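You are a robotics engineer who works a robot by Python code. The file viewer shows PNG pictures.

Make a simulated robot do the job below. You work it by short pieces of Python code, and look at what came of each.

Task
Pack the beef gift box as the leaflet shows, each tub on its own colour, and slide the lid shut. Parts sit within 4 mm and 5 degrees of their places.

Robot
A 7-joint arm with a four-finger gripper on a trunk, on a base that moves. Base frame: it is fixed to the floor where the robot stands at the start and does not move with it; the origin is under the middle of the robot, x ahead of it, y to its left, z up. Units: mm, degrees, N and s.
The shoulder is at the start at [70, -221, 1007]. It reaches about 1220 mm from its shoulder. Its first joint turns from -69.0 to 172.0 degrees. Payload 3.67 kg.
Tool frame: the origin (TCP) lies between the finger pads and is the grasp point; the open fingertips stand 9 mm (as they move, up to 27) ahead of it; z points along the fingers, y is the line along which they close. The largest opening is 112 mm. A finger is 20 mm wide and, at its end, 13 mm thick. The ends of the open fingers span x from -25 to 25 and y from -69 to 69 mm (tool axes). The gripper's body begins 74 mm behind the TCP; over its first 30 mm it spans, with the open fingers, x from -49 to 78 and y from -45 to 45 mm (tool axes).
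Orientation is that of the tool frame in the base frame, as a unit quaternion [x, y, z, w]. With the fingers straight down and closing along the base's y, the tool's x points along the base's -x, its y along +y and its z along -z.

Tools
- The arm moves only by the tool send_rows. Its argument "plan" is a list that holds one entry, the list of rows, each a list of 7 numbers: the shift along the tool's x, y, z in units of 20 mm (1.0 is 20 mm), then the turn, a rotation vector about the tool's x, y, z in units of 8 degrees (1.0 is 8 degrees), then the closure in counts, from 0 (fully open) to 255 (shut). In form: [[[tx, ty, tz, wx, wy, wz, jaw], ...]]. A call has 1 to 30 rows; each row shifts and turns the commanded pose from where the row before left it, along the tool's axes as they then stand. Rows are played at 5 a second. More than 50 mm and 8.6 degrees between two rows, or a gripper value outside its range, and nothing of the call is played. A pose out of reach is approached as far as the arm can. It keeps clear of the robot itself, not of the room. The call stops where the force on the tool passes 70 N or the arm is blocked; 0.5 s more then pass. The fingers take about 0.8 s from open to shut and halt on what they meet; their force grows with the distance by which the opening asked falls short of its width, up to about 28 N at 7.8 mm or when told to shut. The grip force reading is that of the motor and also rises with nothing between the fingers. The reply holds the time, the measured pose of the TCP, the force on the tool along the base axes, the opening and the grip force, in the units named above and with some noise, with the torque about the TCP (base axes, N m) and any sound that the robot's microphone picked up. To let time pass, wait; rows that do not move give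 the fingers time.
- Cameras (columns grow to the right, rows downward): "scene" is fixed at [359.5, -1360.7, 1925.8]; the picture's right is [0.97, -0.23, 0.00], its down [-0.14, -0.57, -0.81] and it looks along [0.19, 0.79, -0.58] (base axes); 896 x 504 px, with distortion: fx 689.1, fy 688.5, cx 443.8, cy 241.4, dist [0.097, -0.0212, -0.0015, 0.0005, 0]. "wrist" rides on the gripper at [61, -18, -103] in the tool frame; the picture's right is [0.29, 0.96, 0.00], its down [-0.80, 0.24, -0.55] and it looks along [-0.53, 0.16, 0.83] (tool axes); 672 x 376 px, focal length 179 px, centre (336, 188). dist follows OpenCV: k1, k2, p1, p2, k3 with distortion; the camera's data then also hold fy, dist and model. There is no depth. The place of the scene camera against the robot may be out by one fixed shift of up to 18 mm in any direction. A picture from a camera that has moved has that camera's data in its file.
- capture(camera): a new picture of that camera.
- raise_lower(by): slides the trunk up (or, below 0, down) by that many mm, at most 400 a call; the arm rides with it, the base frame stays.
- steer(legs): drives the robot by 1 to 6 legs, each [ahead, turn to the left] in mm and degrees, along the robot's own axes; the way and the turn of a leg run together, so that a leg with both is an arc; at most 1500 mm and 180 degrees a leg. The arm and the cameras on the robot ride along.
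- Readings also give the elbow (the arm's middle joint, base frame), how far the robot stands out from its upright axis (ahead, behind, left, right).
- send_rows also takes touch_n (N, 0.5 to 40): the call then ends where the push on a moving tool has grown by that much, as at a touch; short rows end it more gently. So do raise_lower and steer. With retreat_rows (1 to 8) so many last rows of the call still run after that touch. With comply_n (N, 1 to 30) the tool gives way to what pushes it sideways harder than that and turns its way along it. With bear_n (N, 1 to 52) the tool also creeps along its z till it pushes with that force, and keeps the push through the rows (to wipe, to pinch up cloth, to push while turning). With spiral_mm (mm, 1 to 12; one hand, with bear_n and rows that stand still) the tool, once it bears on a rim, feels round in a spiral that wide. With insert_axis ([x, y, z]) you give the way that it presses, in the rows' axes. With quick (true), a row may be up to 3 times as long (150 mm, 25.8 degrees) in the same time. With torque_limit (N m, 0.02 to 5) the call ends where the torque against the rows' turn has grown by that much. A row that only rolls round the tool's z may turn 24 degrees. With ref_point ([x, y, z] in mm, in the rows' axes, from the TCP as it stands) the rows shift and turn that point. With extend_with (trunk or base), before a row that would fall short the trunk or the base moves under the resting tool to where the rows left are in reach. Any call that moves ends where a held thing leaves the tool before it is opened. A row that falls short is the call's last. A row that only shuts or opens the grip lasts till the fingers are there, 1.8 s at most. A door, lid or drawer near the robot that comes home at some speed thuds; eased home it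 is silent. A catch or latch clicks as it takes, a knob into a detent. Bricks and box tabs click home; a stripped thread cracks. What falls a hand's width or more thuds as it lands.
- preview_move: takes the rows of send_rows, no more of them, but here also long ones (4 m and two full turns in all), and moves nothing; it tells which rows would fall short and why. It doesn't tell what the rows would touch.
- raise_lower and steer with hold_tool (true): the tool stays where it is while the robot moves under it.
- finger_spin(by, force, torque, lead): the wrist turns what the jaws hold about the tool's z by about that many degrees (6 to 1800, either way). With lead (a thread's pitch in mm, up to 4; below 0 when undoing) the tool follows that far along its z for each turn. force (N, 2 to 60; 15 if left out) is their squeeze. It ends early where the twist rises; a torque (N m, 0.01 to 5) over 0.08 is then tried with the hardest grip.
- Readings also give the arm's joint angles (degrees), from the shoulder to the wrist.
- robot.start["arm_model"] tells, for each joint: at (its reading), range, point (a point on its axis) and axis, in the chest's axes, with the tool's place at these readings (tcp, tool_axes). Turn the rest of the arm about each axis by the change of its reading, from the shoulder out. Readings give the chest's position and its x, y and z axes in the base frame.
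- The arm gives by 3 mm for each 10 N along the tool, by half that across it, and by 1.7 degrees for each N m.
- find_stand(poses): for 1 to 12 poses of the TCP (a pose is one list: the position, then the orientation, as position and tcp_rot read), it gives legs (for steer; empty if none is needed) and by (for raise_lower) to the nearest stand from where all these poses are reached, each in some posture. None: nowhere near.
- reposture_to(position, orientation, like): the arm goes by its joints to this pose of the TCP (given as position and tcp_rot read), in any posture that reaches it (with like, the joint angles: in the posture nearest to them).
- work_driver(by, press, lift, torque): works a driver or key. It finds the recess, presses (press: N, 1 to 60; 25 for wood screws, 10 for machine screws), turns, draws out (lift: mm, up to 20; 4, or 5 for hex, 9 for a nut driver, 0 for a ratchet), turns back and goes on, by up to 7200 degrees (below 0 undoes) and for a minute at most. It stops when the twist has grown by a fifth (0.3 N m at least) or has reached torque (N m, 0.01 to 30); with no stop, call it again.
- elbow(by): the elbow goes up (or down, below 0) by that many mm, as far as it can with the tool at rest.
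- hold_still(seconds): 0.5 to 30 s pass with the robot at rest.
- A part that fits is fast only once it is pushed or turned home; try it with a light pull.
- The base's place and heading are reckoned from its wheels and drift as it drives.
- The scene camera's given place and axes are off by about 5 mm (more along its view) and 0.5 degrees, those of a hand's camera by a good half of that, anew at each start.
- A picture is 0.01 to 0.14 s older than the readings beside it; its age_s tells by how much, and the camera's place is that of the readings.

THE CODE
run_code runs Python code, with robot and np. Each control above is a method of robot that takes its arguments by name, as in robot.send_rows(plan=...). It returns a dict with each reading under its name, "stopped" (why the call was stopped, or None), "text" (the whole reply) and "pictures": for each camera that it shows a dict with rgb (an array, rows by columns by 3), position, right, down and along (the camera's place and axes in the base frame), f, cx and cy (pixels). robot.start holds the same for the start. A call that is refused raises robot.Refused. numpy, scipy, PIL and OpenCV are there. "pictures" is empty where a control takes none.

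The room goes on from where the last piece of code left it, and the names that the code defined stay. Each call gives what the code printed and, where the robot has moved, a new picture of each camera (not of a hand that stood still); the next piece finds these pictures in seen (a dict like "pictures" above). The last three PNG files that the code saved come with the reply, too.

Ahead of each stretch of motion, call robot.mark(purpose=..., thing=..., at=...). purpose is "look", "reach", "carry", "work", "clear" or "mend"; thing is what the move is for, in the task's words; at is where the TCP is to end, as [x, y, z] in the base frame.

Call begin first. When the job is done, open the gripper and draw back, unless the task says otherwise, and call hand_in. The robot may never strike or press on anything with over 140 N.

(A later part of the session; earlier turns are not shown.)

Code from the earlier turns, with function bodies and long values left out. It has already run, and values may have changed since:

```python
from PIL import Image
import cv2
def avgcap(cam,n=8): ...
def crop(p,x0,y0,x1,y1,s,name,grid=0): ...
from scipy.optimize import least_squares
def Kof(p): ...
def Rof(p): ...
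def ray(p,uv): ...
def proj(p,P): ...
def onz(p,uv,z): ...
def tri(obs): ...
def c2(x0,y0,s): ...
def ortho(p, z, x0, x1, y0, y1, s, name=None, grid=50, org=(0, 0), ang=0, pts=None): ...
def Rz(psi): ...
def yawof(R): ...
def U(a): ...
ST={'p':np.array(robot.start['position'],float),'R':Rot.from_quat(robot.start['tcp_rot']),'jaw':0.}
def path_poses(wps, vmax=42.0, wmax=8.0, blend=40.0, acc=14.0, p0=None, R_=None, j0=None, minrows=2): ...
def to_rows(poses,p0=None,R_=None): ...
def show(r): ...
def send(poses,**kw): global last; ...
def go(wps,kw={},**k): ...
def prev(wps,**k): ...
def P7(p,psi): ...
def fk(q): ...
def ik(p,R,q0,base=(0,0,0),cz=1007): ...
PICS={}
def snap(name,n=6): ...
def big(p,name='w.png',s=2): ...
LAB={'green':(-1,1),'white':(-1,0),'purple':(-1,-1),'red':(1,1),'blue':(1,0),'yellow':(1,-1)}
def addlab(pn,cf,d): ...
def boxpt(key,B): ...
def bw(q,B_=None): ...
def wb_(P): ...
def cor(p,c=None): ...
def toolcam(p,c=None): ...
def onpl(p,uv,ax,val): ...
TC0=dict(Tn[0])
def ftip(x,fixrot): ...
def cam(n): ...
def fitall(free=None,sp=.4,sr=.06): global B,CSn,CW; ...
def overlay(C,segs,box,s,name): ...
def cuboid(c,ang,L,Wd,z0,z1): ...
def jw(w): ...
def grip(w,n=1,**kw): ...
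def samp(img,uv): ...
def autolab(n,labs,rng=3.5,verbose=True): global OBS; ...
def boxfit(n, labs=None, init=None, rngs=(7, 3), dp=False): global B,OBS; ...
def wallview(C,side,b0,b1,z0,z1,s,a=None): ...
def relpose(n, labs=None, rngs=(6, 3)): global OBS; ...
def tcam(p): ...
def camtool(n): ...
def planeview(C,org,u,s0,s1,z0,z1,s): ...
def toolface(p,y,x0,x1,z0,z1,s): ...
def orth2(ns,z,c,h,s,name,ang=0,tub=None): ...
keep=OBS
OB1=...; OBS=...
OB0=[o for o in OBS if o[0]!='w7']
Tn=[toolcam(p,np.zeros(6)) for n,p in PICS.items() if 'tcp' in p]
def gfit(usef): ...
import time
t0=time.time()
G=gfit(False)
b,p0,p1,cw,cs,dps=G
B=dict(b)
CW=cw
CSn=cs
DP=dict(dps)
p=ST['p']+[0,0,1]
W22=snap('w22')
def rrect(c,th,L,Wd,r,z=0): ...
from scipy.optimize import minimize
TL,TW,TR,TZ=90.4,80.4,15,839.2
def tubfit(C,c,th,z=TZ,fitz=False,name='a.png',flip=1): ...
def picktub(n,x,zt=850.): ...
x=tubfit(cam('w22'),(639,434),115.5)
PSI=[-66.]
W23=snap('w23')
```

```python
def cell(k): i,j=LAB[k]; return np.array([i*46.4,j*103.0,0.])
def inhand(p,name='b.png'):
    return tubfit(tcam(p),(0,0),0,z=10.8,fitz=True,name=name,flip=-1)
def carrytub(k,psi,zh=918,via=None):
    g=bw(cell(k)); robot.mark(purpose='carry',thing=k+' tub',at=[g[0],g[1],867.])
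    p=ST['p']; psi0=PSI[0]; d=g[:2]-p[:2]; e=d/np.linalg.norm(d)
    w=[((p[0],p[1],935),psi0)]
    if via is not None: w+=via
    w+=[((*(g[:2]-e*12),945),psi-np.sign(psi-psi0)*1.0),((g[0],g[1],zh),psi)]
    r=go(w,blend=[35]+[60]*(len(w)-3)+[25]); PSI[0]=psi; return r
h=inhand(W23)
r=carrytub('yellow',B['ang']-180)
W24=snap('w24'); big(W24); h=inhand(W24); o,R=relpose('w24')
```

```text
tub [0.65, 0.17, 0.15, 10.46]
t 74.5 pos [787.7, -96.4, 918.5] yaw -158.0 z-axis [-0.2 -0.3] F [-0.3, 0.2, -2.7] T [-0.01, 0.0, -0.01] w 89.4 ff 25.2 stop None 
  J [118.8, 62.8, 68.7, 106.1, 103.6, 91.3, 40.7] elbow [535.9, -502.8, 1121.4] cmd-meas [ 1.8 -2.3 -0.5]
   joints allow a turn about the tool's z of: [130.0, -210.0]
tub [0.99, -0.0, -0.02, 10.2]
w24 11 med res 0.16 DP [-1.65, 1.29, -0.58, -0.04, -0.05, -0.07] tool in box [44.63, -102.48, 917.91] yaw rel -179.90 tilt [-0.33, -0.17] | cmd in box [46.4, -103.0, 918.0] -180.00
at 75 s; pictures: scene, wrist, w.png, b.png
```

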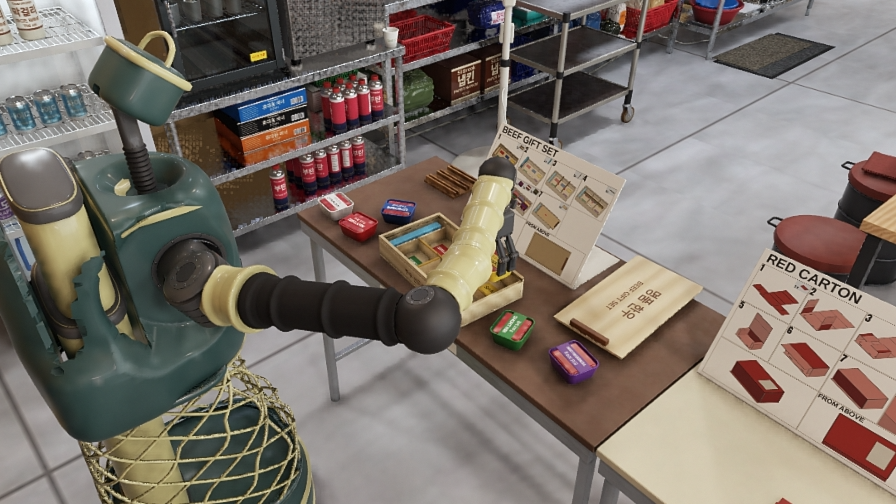

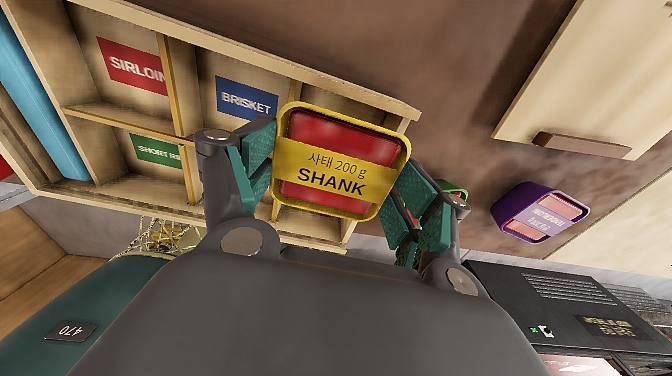

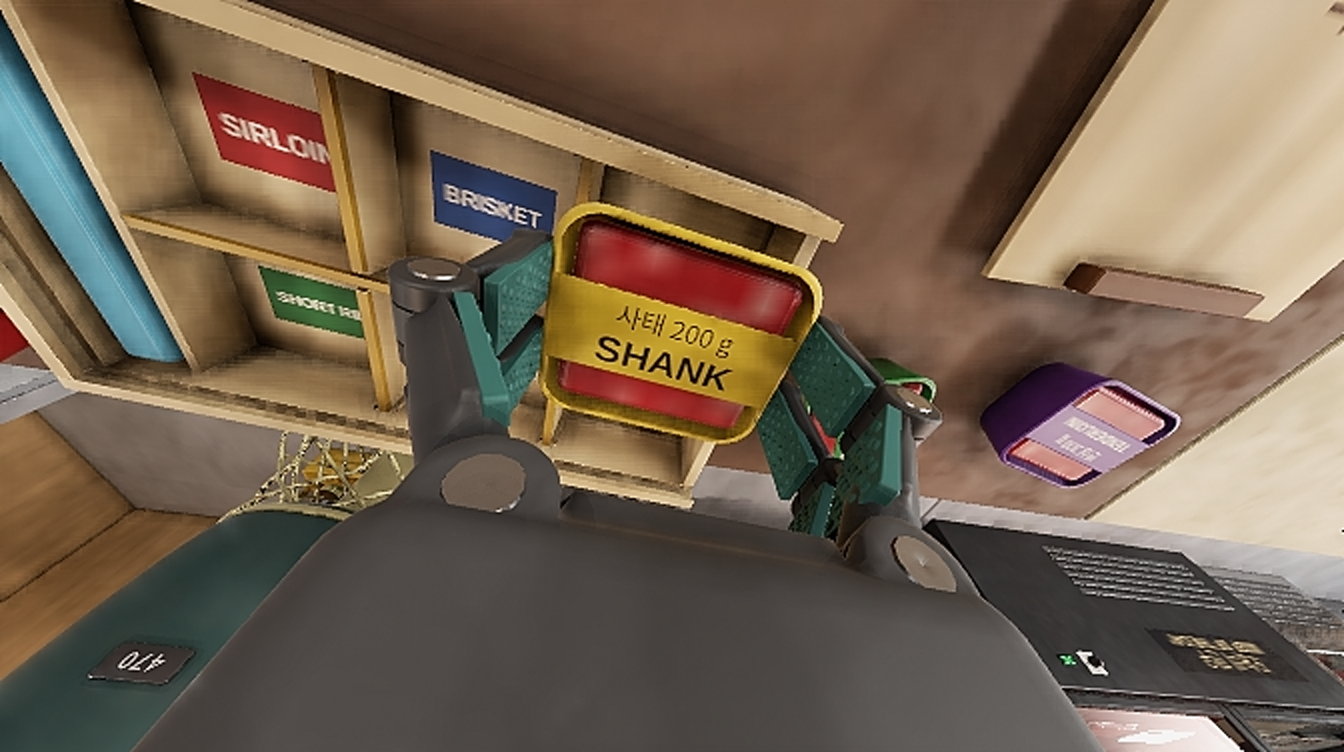

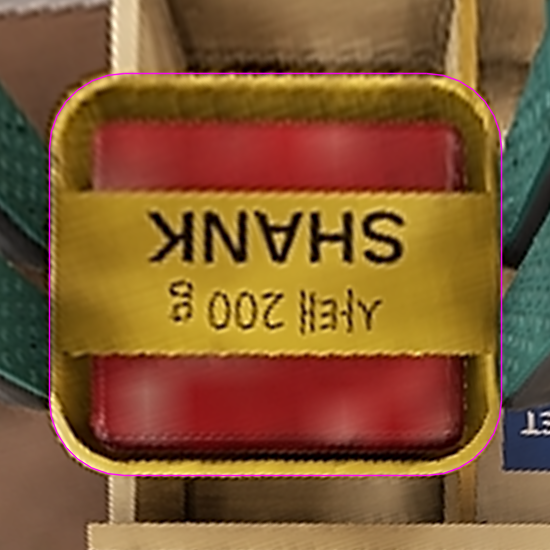

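```python
def lowertub(k,n,h,o,R,ztip,wopen=99):
    tc=o+R.apply([h[0],h[1],30.]); err=bw(cell(k))-tc; err[2]=0
    dyaw=(B['ang']-(yawof(R)-h[2])+90)%180-90
    zt=ztip+18.6+(ST['p'][2]-o[2]); t=np.r_[(ST['p']+err*.9)[:2],zt]; psi=PSI[0]+dyaw*.8; PSI[0]=psi
    print('err',np.round(wb_(tc)-cell(k),1)[:2],'dyaw %.2f'%dyaw,'target',t)
    return go([((t[0],t[1],min(ST['p'][2]-8,905)),psi),(t,psi)],blend=6,vmax=14,acc=6)
def release(k,w=99):
    robot.mark(purpose='clear',thing=k+' tub',at=(ST['p']+[0,0,60]).tolist())
    return send([(ST['p'],ST['R'],jw(87)),(ST['p'],ST['R'],jw(w))])
r=lowertub('yellow','w24',h,o,R,852.7)
W25=snap('w25'); big(W25); o,R=relpose('w25'); print(wb_(o+R.apply([h[0],h[1],30.])))
```

```text
err [-1.   0.4] dyaw -0.12 target [790.4 -98.7 871.4]
t 76.2 pos [791.2, -98.2, 870.4] yaw -158.3 z-axis [-0.2 -0.3] F [1.5, 0.6, -1.1] T [-0.06, -0.1, 0.05] w 89.4 ff 25.4 stop None 
  J [116.4, 63.1, 66.7, 106.9, 101.2, 87.5, 41.2] elbow [538.9, -505.0, 1108.2] cmd-meas [-0.8 -0.5  1. ]
   joints allow a turn about the tool's z of: [130.0, -210.0]
w25 8 med res 0.09 DP [-1.9, 1.52, -0.7, -0.08, -0.1, 0.12] tool in box [46.73, -103.82, 871.24] yaw rel -180.02 tilt [-0.12, -0.25] | cmd in box [47.26, -103.39, 871.39] -180.10
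[  47.7 -103.9  841.2]
at 76 s; pictures: scene, wrist, w.png
```

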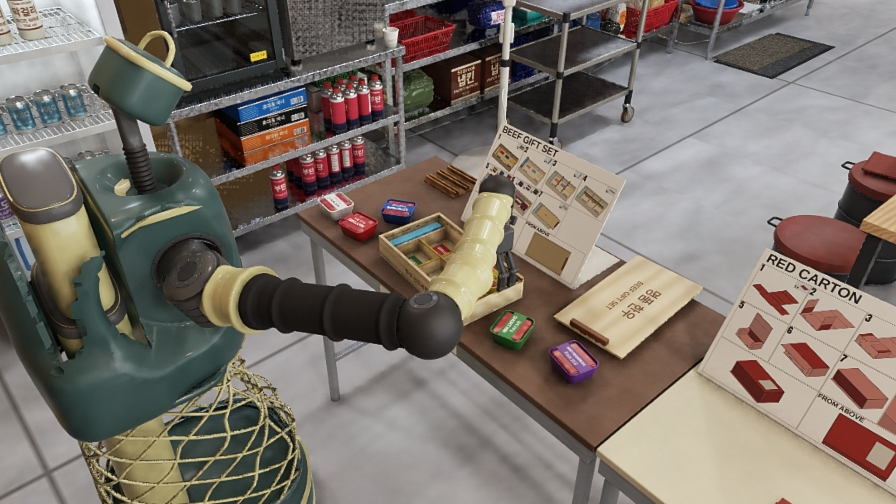

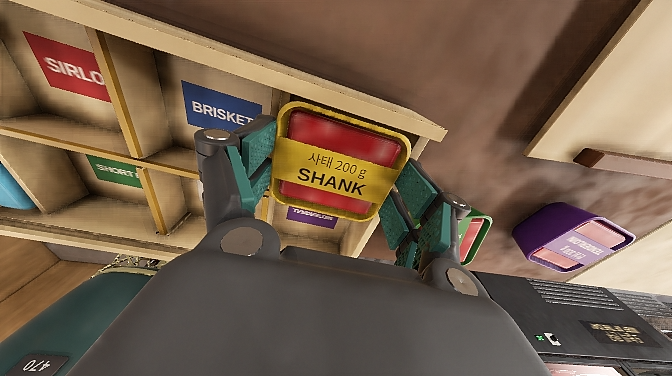

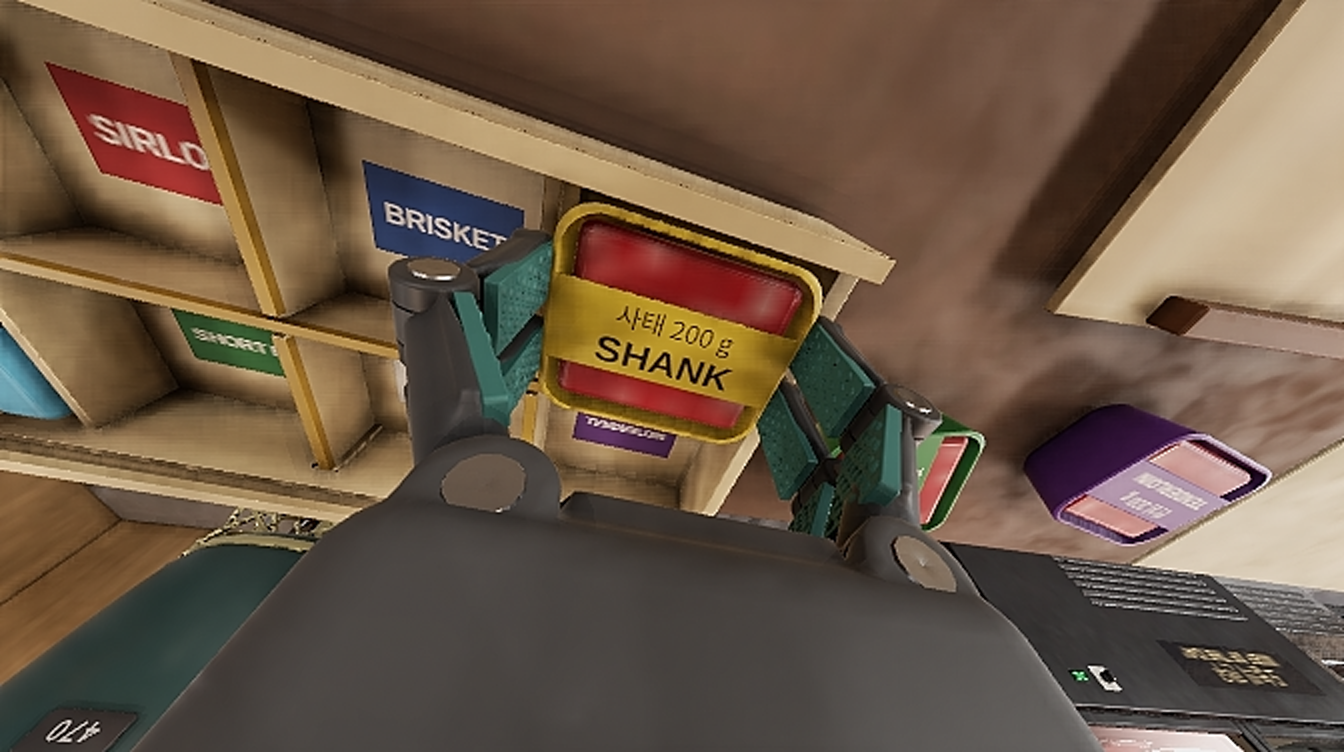

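```python
def release(k,d=(0,0,0),w=99):
    robot.mark(purpose='clear',thing=k+' tub',at=(ST['p']+[0,0,60]).tolist())
    p=ST['p']+d[0]*U(B['ang'])+d[1]*U(B['ang']+90)+[0,0,d[2]]
    return send([(p,ST['R'],ST['jaw']),(p,ST['R'],jw(86)),(p,ST['R'],jw(w))])
def checktub(n,k):
    g=bw(cell(k)); x=tubfit(cam(n),g[:2],B['ang'],z=845.1,name='b.png'); print(k,'offset in cell',np.round(wb_(np.r_[x[:2],0])-cell(k),1)[:2],'yaw %.1f'%(x[2]-B['ang']))
r=release('yellow',(-0.9,0.7,0.4))
W26=snap('w26'); big(W26); relpose('w26',labs=['red','blue','green']); checktub('w26','yellow')
```

```text
t 77.0 pos [788.2, -96.4, 871.1] yaw -158.3 z-axis [-0.2 -0.4] F [1.1, -0.2, -0.6] T [-0.02, -0.01, -0.02] w 99.4 ff 0.1 stop None 
  J [116.5, 63.1, 66.7, 107.2, 101.2, 87.5, 41.5] elbow [538.9, -505.0, 1108.2] cmd-meas [ 1.2 -2.   0.7]
   mean force: [0.46, -0.17, -0.51] | joints allow a turn about the tool's z of: [130.0, -210.0]
w26 4 med res 0.09 DP [-3.13, -0.38, -0.41, 0.23, 0.02, 0.08] tool in box [46.05, -101.26, 870.83] yaw rel -180.06 tilt [-0.3, -0.27] | cmd in box [46.36, -102.69, 871.79] -180.10
tub [791.14, -102.31, 22.34, 845.1]
yellow offset in cell [ 0.2 -4. ] yaw 0.5
at 77 s; pictures: scene, wrist, w.png, b.png
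```

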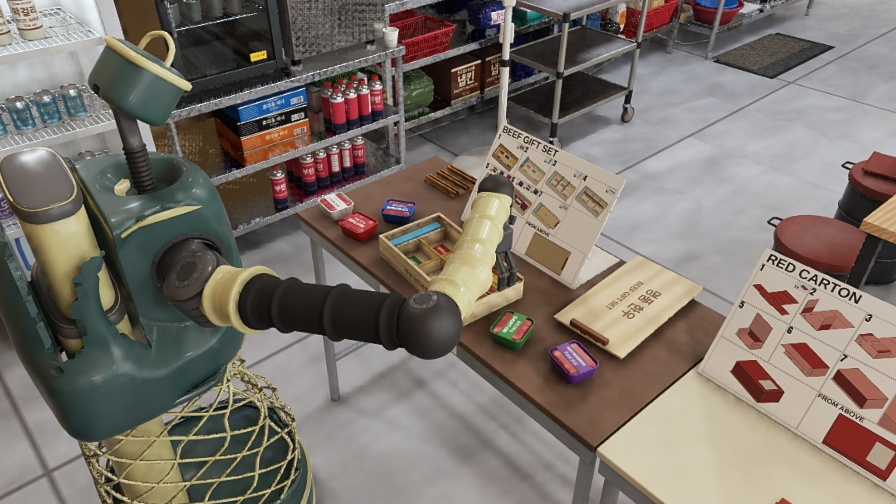

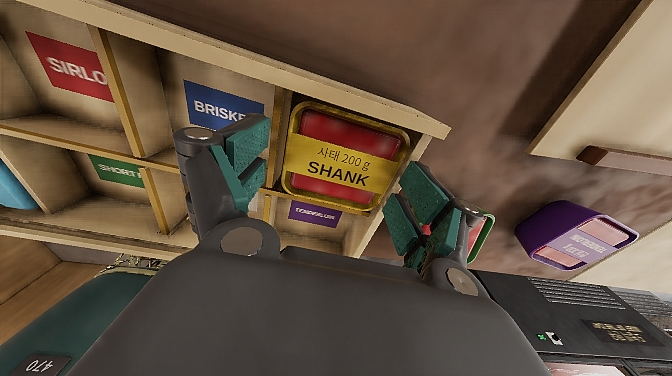

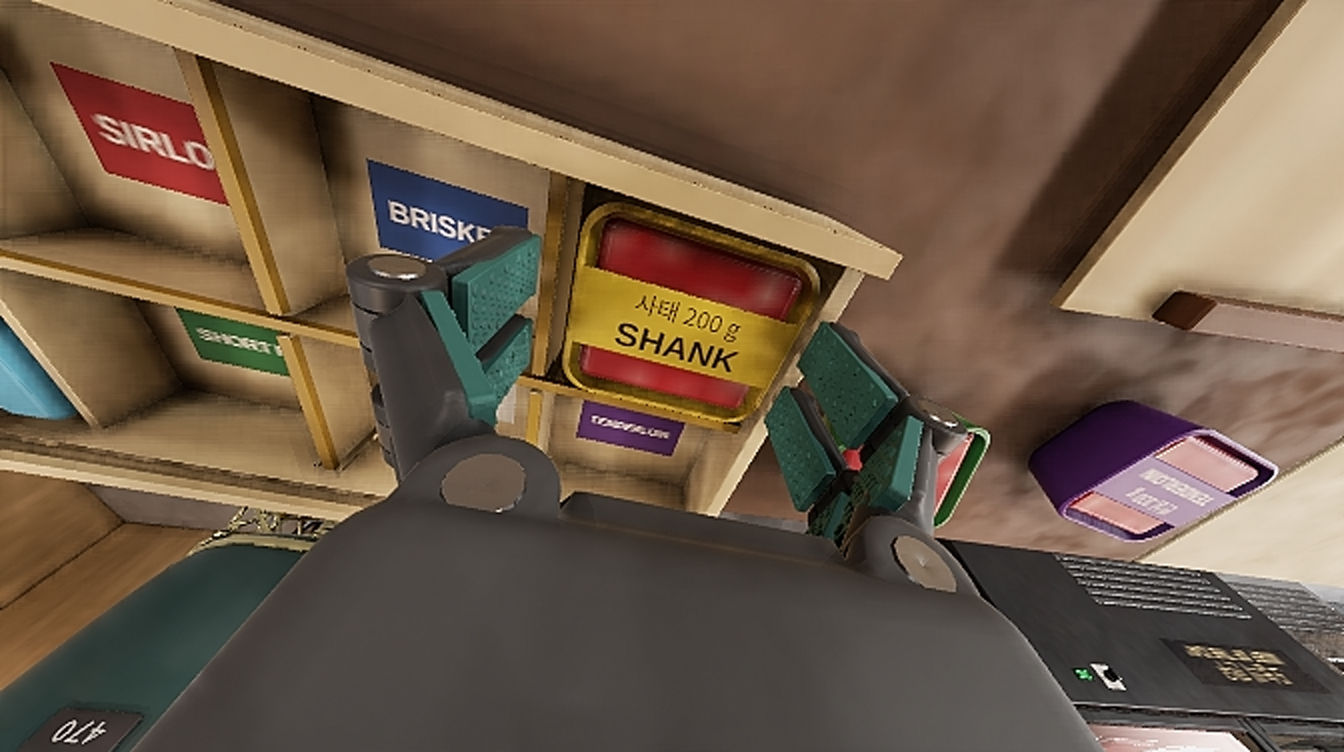

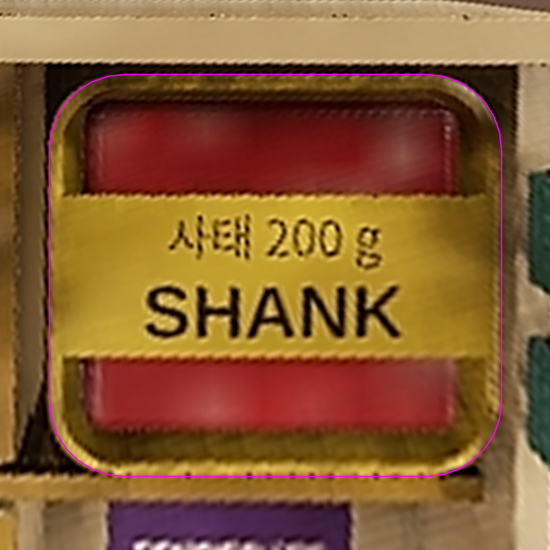

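```python
def boxsegs():
    s=[]; L=lambda a,b:s.append((bw(a),bw(b)))
    for sg in(1,-1):
        L((sg*B['A'],B['S'],B['zt']),(sg*B['A'],B['N'],B['zt'])); L((sg*B['At'],B['S'],B['zt']),(sg*B['At'],B['Nt'],B['zt']))
        L((sg*2.5,-151,841),(sg*2.5,151,841))
        for b in(-51.6,51.6): L((-90,b+sg*2.5,841),(90,b+sg*2.5,841))
        L((sg*B['At'],B['S'],B['zt']),(sg*B['A'],B['S'],B['zt']))
    L((-B['A'],B['N'],B['zt']),(B['A'],B['N'],B['zt'])); L((-90,B['Nt'],B['zt']),(90,B['Nt'],B['zt']))
    L((-90,B['Si'],B['zs']),(90,B['Si'],B['zs'])); L((-90,B['S'],B['zs']),(90,B['S'],B['zs']))
    L((-90,B['pw'],B['zp']),(90,B['pw'],B['zp'])); L((-90,152.5,B['zp']),(90,152.5,B['zp']))
    return s
def tubsegs(c,th,z=845.1):
    q=rrect(c,th,TL,TW,TR,z); return [(q[i-1],q[i]) for i in range(len(q))]
overlay(cam('w26'),boxsegs()+tubsegs(bw(cell('yellow')),B['ang']),(255,75,460,250),7,'a.png');
crop(W26,255,75,460,250,7,'b.png');
```

```text
at 77 s; pictures: a.png, b.png
```

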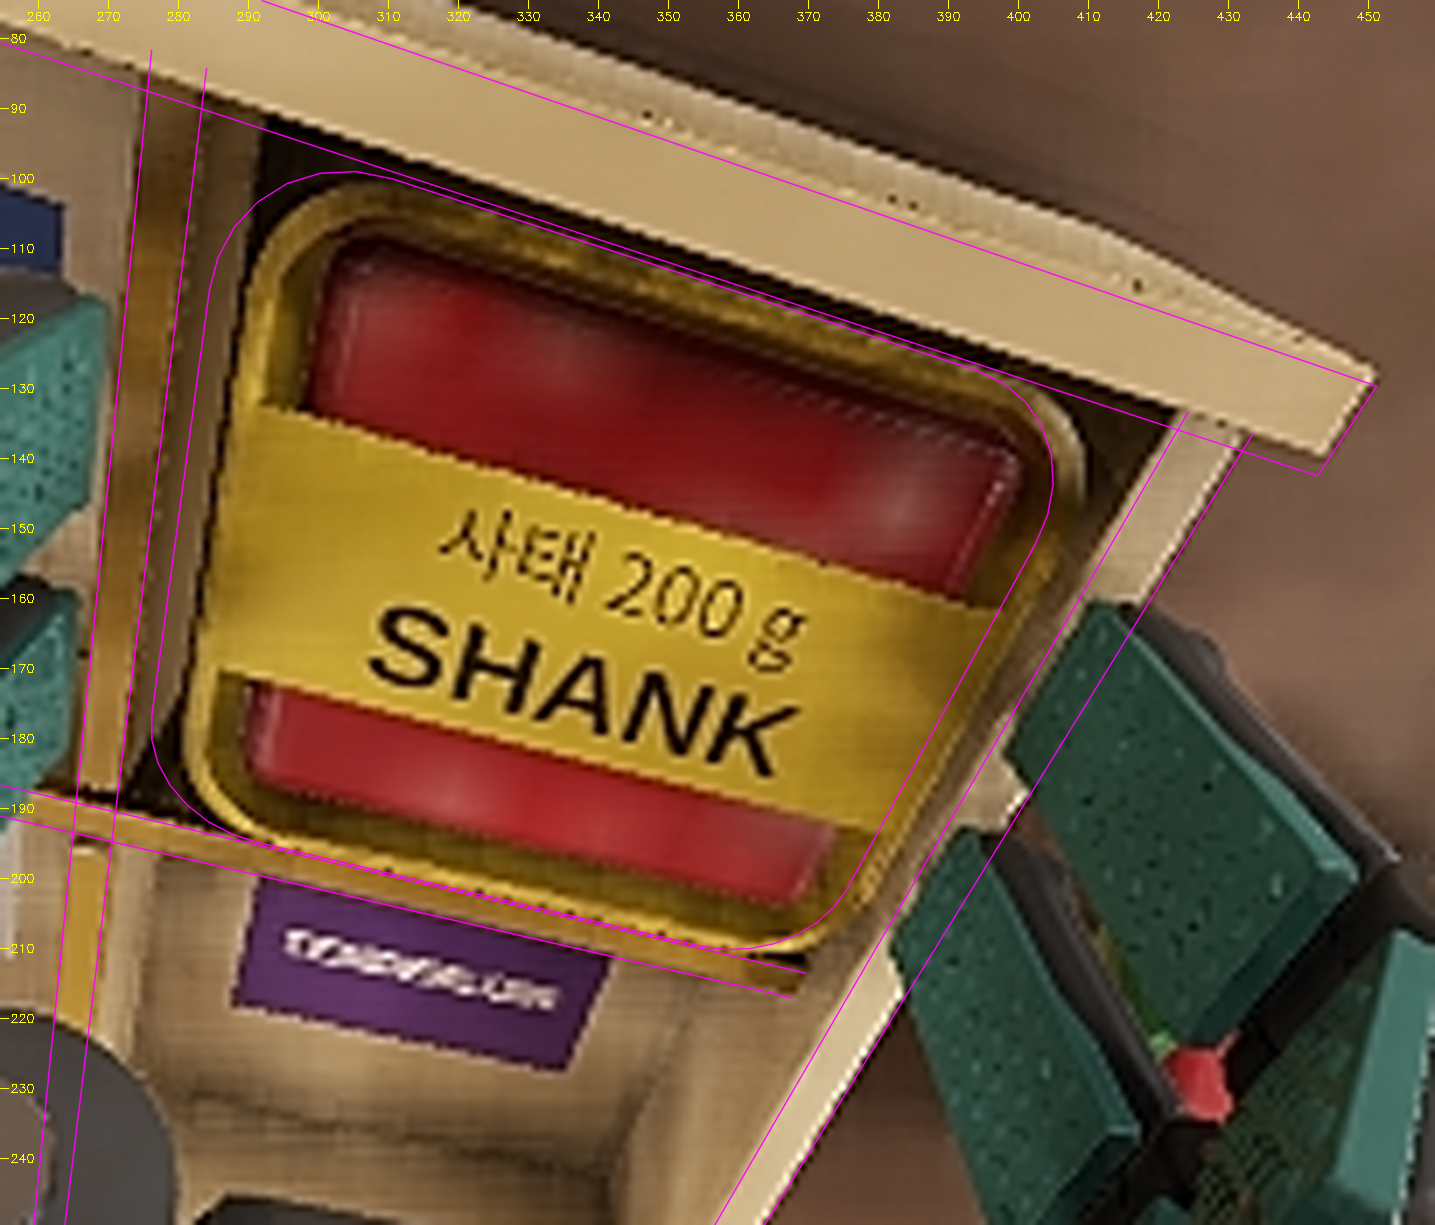

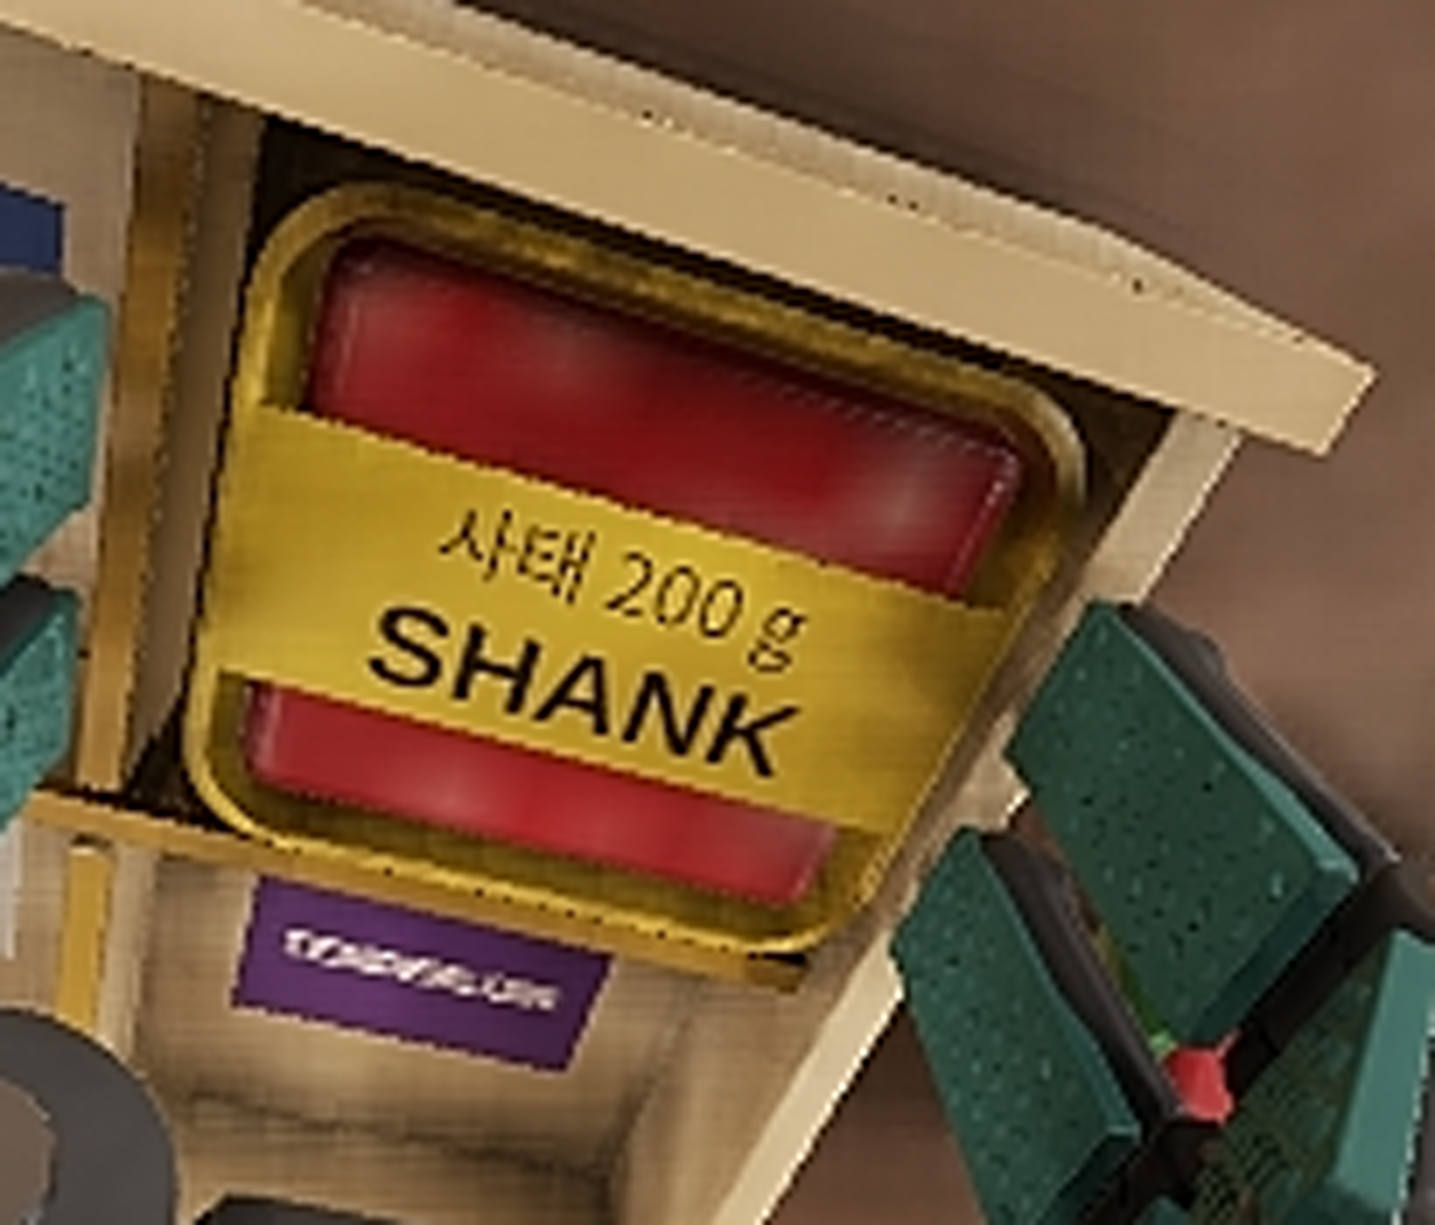

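```python
def edgepts(C,P,Tn,rng,minc=18):
    # for model points P with tangents Tn: nearest clear colour edge along the picture normal
    img=C['rgb']; H,Wd=img.shape[:2]; uv=proj(C,P); t=proj(C,P+Tn)-uv; t/=np.linalg.norm(t,axis=1)[:,None]; nn=np.c_[-t[:,1],t[:,0]]
    ds=np.arange(-rng-1,rng+1.01,.25); q=uv[:,None]+ds[None,:,None]*nn[:,None]
    v=(samp(img,q)+samp(img,q+t[:,None]*.8)+samp(img,q-t[:,None]*.8))/3
    g=np.linalg.norm(v[:,8:]-v[:,:-8],axis=2); dd=ds[4:-4]
    gw=g*np.exp(-.5*(dd/(rng*1.2))**2); j=gw.argmax(1); ok=(g.max(1)>minc)&(j>0)&(j<len(dd)-1)
    ok&=(uv.min(1)>rng+1)&(uv[:,0]<Wd-rng-2)&(uv[:,1]<H-rng-2)&(((P-C['position'])@C['along'])>30)
    off=np.zeros(len(P))
    for i in np.where(ok)[0]:
        a=max(j[i]-3,0); w=np.clip(g[i,a:j[i]+4]-.7*g[i,j[i]],0,None); off[i]=(w*dd[a:j[i]+4]).sum()/w.sum()
    dark=v.max(2).max(1)<70; green=((v[...,1]>v[...,0]+12)&(v[...,2]>v[...,0]+5)&(np.abs(v[...,1]-v[...,2])<22)).any(1); grey=((v.max(2)-v.min(2)<14)&(v.max(2)<110)&(v.max(2)>35)).mean(1)>.3
    ok&=~dark&~green&~grey
    return uv+off[:,None]*nn,nn,ok
def sampsegs(segs,step=4):
    P=[];Tn=[]
    for a,b in segs:
        L=np.linalg.norm(b-a); n=max(int(L/step),1)
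        for s in (np.arange(n)+.5)/n: P.append(a+(b-a)*s); Tn.append((b-a)/L)
    return np.array(P),np.array(Tn)
def boxedge(n,rngs=(4,2.5,1.5,1.5),extra=[],reset=True,segs=None):
    if reset or n not in DP: DP[n]=np.zeros(6)
    P,Tn=sampsegs((segs or boxsegs())+extra); C0=cor(PICS[n])
    for rng in rngs:
        q,nn,ok=edgepts(cam(n),P,Tn,rng)
        f=lambda x:np.r_[((proj(cor(C0,x),P[ok])-q[ok])*nn[ok]).sum(1),x[3:]*6,x[:3]*.1]
        s=least_squares(f,DP[n],loss='cauchy',f_scale=.3); DP[n]=s.x
    o,R=camtool(n)
    print(n,'edges',ok.sum(),'med %.2f'%np.median(np.abs(s.fun[:-6])),'DP',np.round(s.x,2).tolist(),'tool in box',np.round(wb_(o),2).tolist(),'yaw rel %.2f'%(yawof(R)-B['ang']),'| cmd',np.round(wb_(PICS[n]['cmd']),2).tolist())
    return o,R
for n in('w24','w25','w26','w20','w16'): boxedge(n)
def tubedge(C,x,rngs=(3,1.5,1.2),fitz=False):
    x=np.array(x,float)
    def model(x):
        q=rrect(x[:2],x[2],TL,TW,TR,x[3]); sg=[(q[i-1],q[i]) for i in range(len(q))]
        c=np.array([x[0],x[1],x[3]])
        for s in(1,-1): sg.append((c+s*16.2*U(x[2])-35*U(x[2]+90),c+s*16.2*U(x[2])+35*U(x[2]+90)))
        return sampsegs(sg,2.1)
    for rng in rngs:
        P,Tn=model(x); q,nn,ok=edgepts(C,P,Tn,rng,minc=12); z=x[3]
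        s=least_squares(lambda y:np.r_[((proj(C,model(y)[0][ok])-q[ok])*nn[ok]).sum(1),(y[3]-z)*(0 if fitz else 30)],x,loss='cauchy',f_scale=.4); x=s.x
    return x,ok.sum()
def checktub(n,k,name='b.png',d0=(0,0)):
    g=bw(cell(k)+[d0[0],d0[1],0]); C=cam(n); x,m=tubedge(C,[g[0],g[1],B['ang'],845.1],rngs=(5,3,1.5,1.2)); d=(wb_(np.r_[x[:2],0])-cell(k))[:2]
    print(k,'offset in cell',np.round(d,1),'yaw %.1f'%(x[2]-B['ang']),m)
    if name:
        uv=proj(C,rrect(x[:2],x[2],130,115,5,845)); x0,y0=np.maximum(uv.min(0).astype(int),0); x1,y1=np.minimum(uv.max(0).astype(int),[672,376])
        overlay(C,boxsegs()+tubsegs(x[:2],x[2]),(x0,y0,x1,y1),max(3,min(8,1100//(x1-x0))),name)
    return d
d=checktub('w26','yellow',d0=(0,-3))
```

```text
w24 edges 587 med 0.25 DP [-1.91, 2.06, 0.78, -0.35, 0.08, -0.13] tool in box [43.65, -102.22, 916.88] yaw rel -180.02 | cmd [46.4, -103.0, 918.0]
w25 edges 465 med 0.22 DP [-2.01, 1.14, -0.27, -0.06, 0.01, 0.06] tool in box [46.67, -103.48, 870.69] yaw rel -180.13 | cmd [47.26, -103.39, 871.39]
w26 edges 482 med 0.19 DP [-2.59, 1.08, 0.04, 0.05, 0.18, -0.22] tool in box [45.03, -101.8, 871.08] yaw rel -180.39 | cmd [46.36, -102.69, 871.79]
w20 edges 356 med 0.28 DP [-0.31, -1.54, -1.0, 0.02, -0.03, -0.24] tool in box [-1.23, 1.7, 907.09] yaw rel -90.16 | cmd [-0.22, 1.11, 908.0]
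w16 edges 474 med 0.21 DP [1.78, -1.16, -0.18, -0.07, 0.28, 0.07] tool in box [-1.02, 51.59, 894.34] yaw rel 0.17 | cmd [0.83, 50.97, 894.5]
Traceback (most recent call last):
  File "code52", line 51, in <module>
    d=checktub('w26','yellow',d0=(0,-3))
  File "code52", line 45, in checktub
    g=bw(cell(k)+[d0[0],d0[1],0]); C=cam(n); x,m=tubedge(C,[g[0],g[1],B['ang'],845.1],rngs=(5,3,1.5,1.2)); d=(wb_(np.r_[x[:2],0])-cell(k))[:2]
                                                 ~~~~~~~^^^^^^^^^^^^^^^^^^^^^^^^^^^^^^^^^^^^^^^^^^^^^^^^^
  File "code52", line 42, in tubedge
    s=least_squares(lambda y:np.r_[((proj(C,model(y)[0][ok])-q[ok])*nn[ok]).sum(1),(y[3]-z)*(0 if fitz else 30)],x,loss='cauchy',f_scale=.4); x=s.x
  File "code52", line 42, in <lambda>
    s=least_squares(lambda y:np.r_[((proj(C,model(y)[0][ok])-q[ok])*nn[ok]).sum(1),(y[3]-z)*(0 if fitz else 30)],x,loss='cauchy',f_scale=.4); x=s.x
                                            ~~~~~~~~~~~^^^^
IndexError: boolean index did not match indexed array along axis 0; size of axis is 198 but size of corresponding boolean axis is 196
at 77 s; pictures: none, as the robot has not moved
```

```python
_q=rrect((0,0),0,TL,TW,TR,0); _sg=[(_q[i-1],_q[i]) for i in range(len(_q))]+[(np.array([s*16.2,-35,0]),np.array([s*16.2,35,0])) for s in(1,-1)]
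TP,TT=sampsegs(_sg,2.1)
def tubedge(C,x,rngs=(3,1.5,1.2),fitz=False):
    x=np.array(x,float)
    def model(x):
        M=np.array([U(x[2]),U(x[2]+90),[0,0,1]]); return TP@M+[x[0],x[1],x[3]],TT@M
    for rng in rngs:
        P,Tn=model(x); q,nn,ok=edgepts(C,P,Tn,rng,minc=12); z=x[3]
        s=least_squares(lambda y:np.r_[((proj(C,model(y)[0][ok])-q[ok])*nn[ok]).sum(1),(y[3]-z)*(0 if fitz else 30)],x,loss='cauchy',f_scale=.4); x=s.x
    return x,ok.sum()
d=checktub('w26','yellow',d0=(0,-3))
print(tubedge(tcam(W25),[0,0,0,10.5],fitz=True))
```

```text
yellow offset in cell [-0.9 -4.4] yaw 0.1 195
(array([ 1.,  0., -0., 10.]), np.int64(157))
at 77 s; pictures: b.png
```

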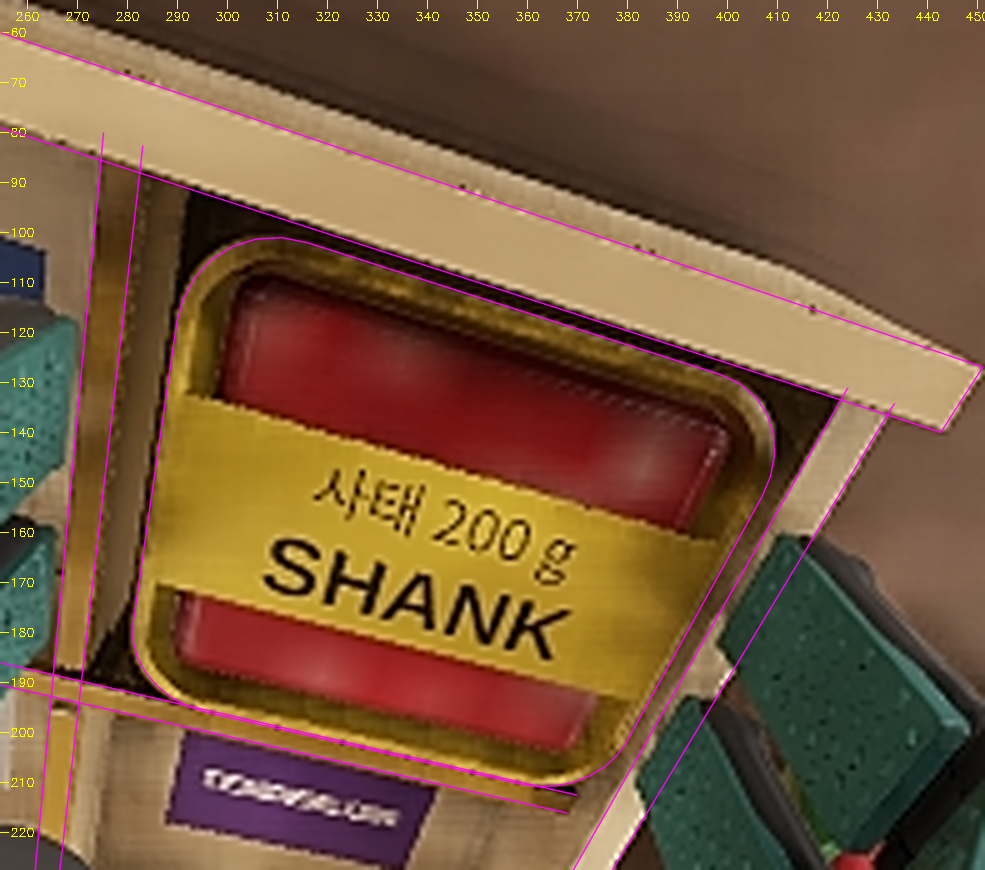

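```python
robot.mark(purpose='mend',thing='yellow tub',at=bw(cell('yellow')+[0,0,871]).tolist())
p=ST['p'].copy(); R_=ST['R']; q=p-3*U(B['ang']+90)
r=send([(p+[0,0,8],R_,jw(99)),(p+[0,0,10],R_,jw(80)),(q+[0,0,9],R_,jw(55)),(q+[0,0,6],R_,jw(40))])
r=send([(q+[0,0,6-1.5*i],R_,jw(40)) for i in range(1,11)],touch_n=3.5)
W27=snap('w27'); big(W27); o,R=boxedge('w27'); d=checktub('w27','yellow',d0=(-1,-4))
```

```text
t 78.2 pos [790.7, -100.0, 876.8] yaw -158.3 z-axis [-0.2 -0.2] F [-0.4, -0.3, 0.1] T [0.03, 0.01, -0.04] w 39.7 ff 0.1 stop None 
  J [116.9, 63.4, 66.7, 106.9, 101.5, 87.9, 41.0] elbow [536.4, -511.4, 1111.4] cmd-meas [-0.2 -1.2  1. ]
   joints allow a turn about the tool's z of: [130.0, -210.0]
t 79.4 pos [790.4, -100.5, 874.5] yaw -158.3 z-axis [-0.2 -0.2] F [1.5, 1.3, -0.1] T [0.0, -0.01, -0.01] w 39.7 ff 0.0 stop stopped in row 3: the force on the tool changed by as much as was asked; the commanded pose now lies on the row's line, as far along as the tool got 
  J [116.9, 63.4, 66.5, 107.0, 101.4, 87.6, 41.0] elbow [536.2, -508.4, 1110.3] cmd-meas [0. 0. 0.]
   joints allow a turn about the tool's z of: [130.0, -210.0] | stopped in row 3: the force on the tool changed by as much as was asked; the commanded pose now lies on the row's line, as far along as the tool got
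w27 edges 449 med 0.19 DP [-1.62, 1.02, -0.15, -0.03, 0.13, -0.14] tool in box [44.42, -106.07, 874.42] yaw rel -180.39 | cmd [46.56, -105.01, 874.5]
yellow offset in cell [-0.9 -4.4] yaw 0.1 106
at 79 s; pictures: scene, wrist, w.png, b.png
```

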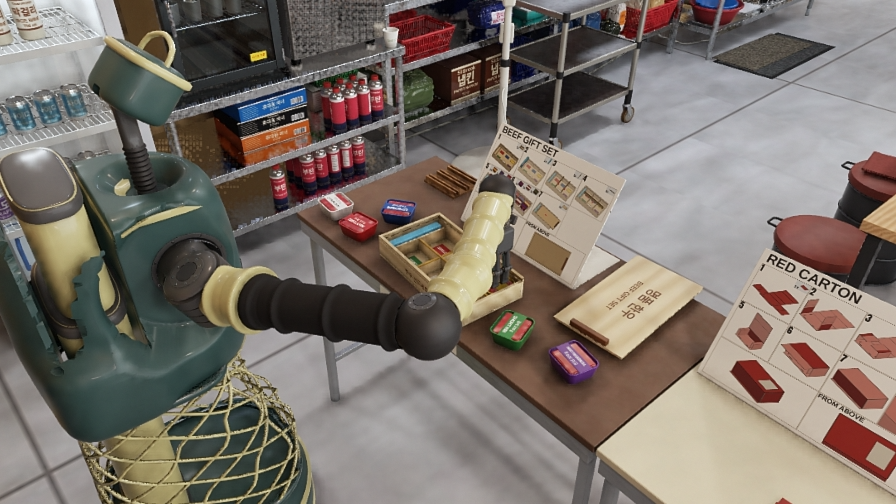

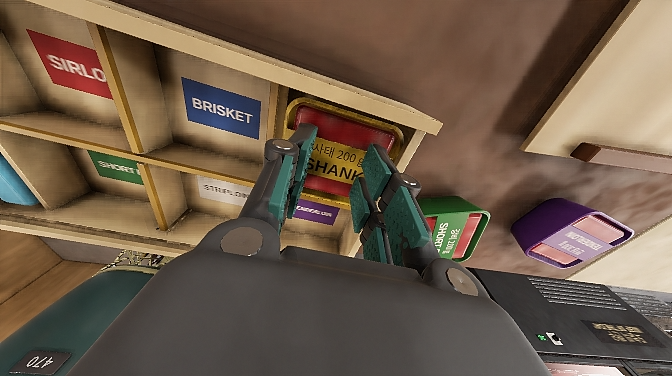

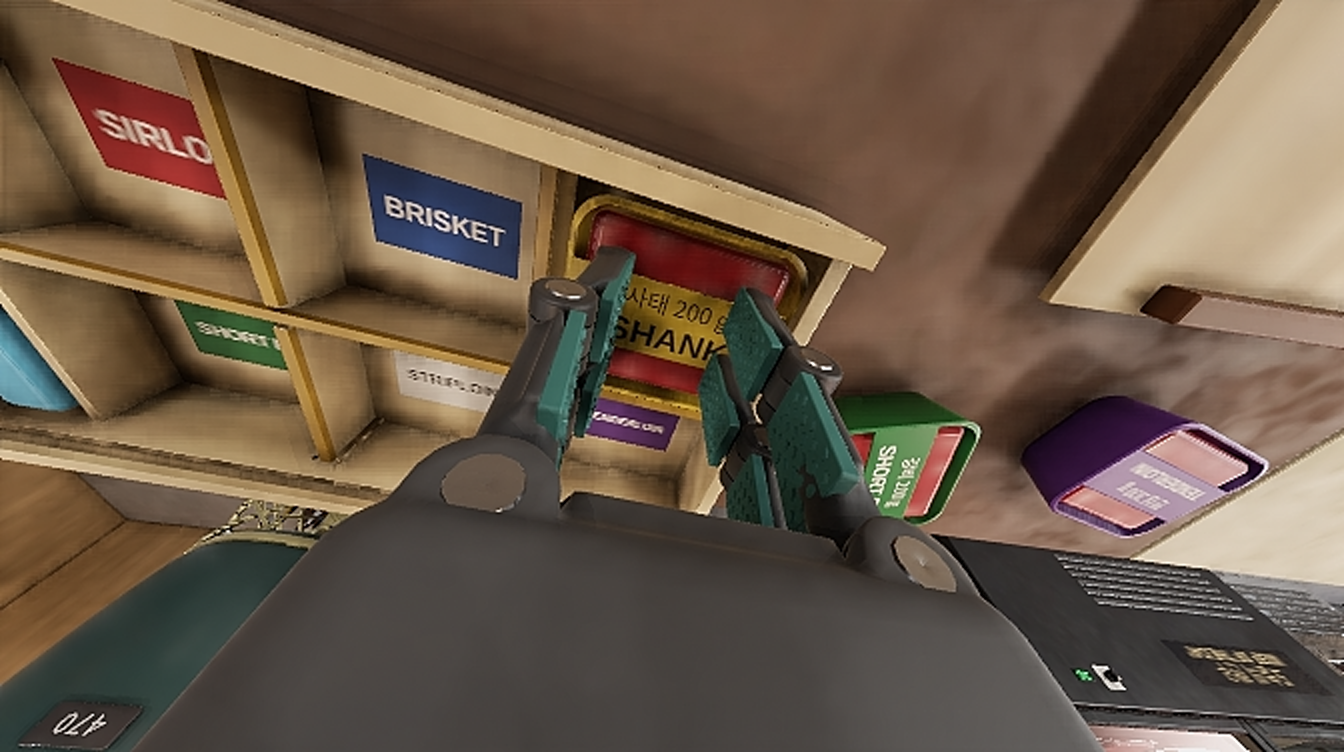

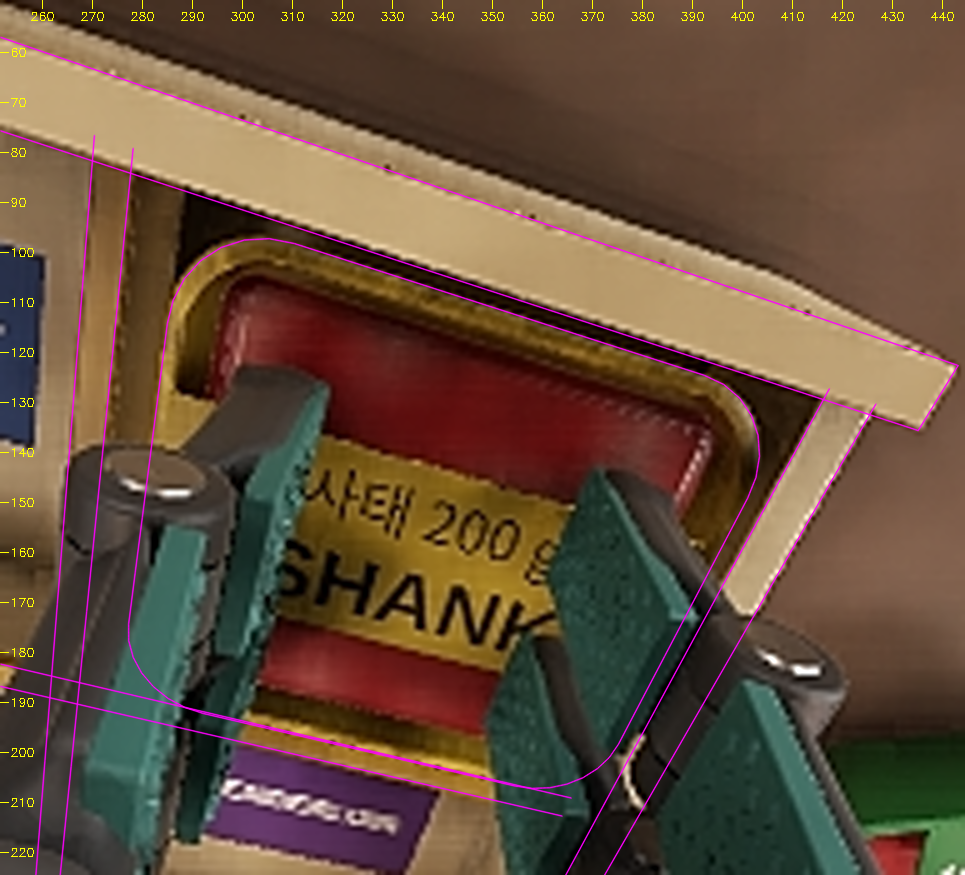

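```python
p=ST['p']-[0,0,2.8]; R_=ST['R']; dv=1.0*U(B['ang'])+4.8*U(B['ang']+90)
r=send([(p,R_,jw(40)),(p+dv*.3,R_,jw(40)),(p+dv*.65,R_,jw(40)),(p+dv,R_,jw(40))])
W28=snap('w28'); o,R=boxedge('w28'); d=checktub('w28','yellow',d0=(0,-1.5))
```

```text
t 80.6 pos [789.6, -97.2, 873.8] yaw -158.3 z-axis [-0.1 -0.1] F [0.3, -0.9, 3.0] T [0.08, -0.02, 0.03] w 39.3 ff 0.1 stop None 
  J [116.8, 63.1, 66.5, 107.0, 101.5, 87.4, 41.3] elbow [540.5, -507.8, 1110.5] cmd-meas [-0.1  1.5 -2.1]
   joints allow a turn about the tool's z of: [130.0, -210.0]
w28 edges 446 med 0.19 DP [-2.47, 0.0, 1.49, 0.01, 0.1, -0.1] tool in box [45.95, -102.27, 873.97] yaw rel -180.45 | cmd [47.56, -100.21, 871.7]
yellow offset in cell [ 1.2 -0.8] yaw -0.0 106
at 81 s; pictures: scene, wrist, b.png
```

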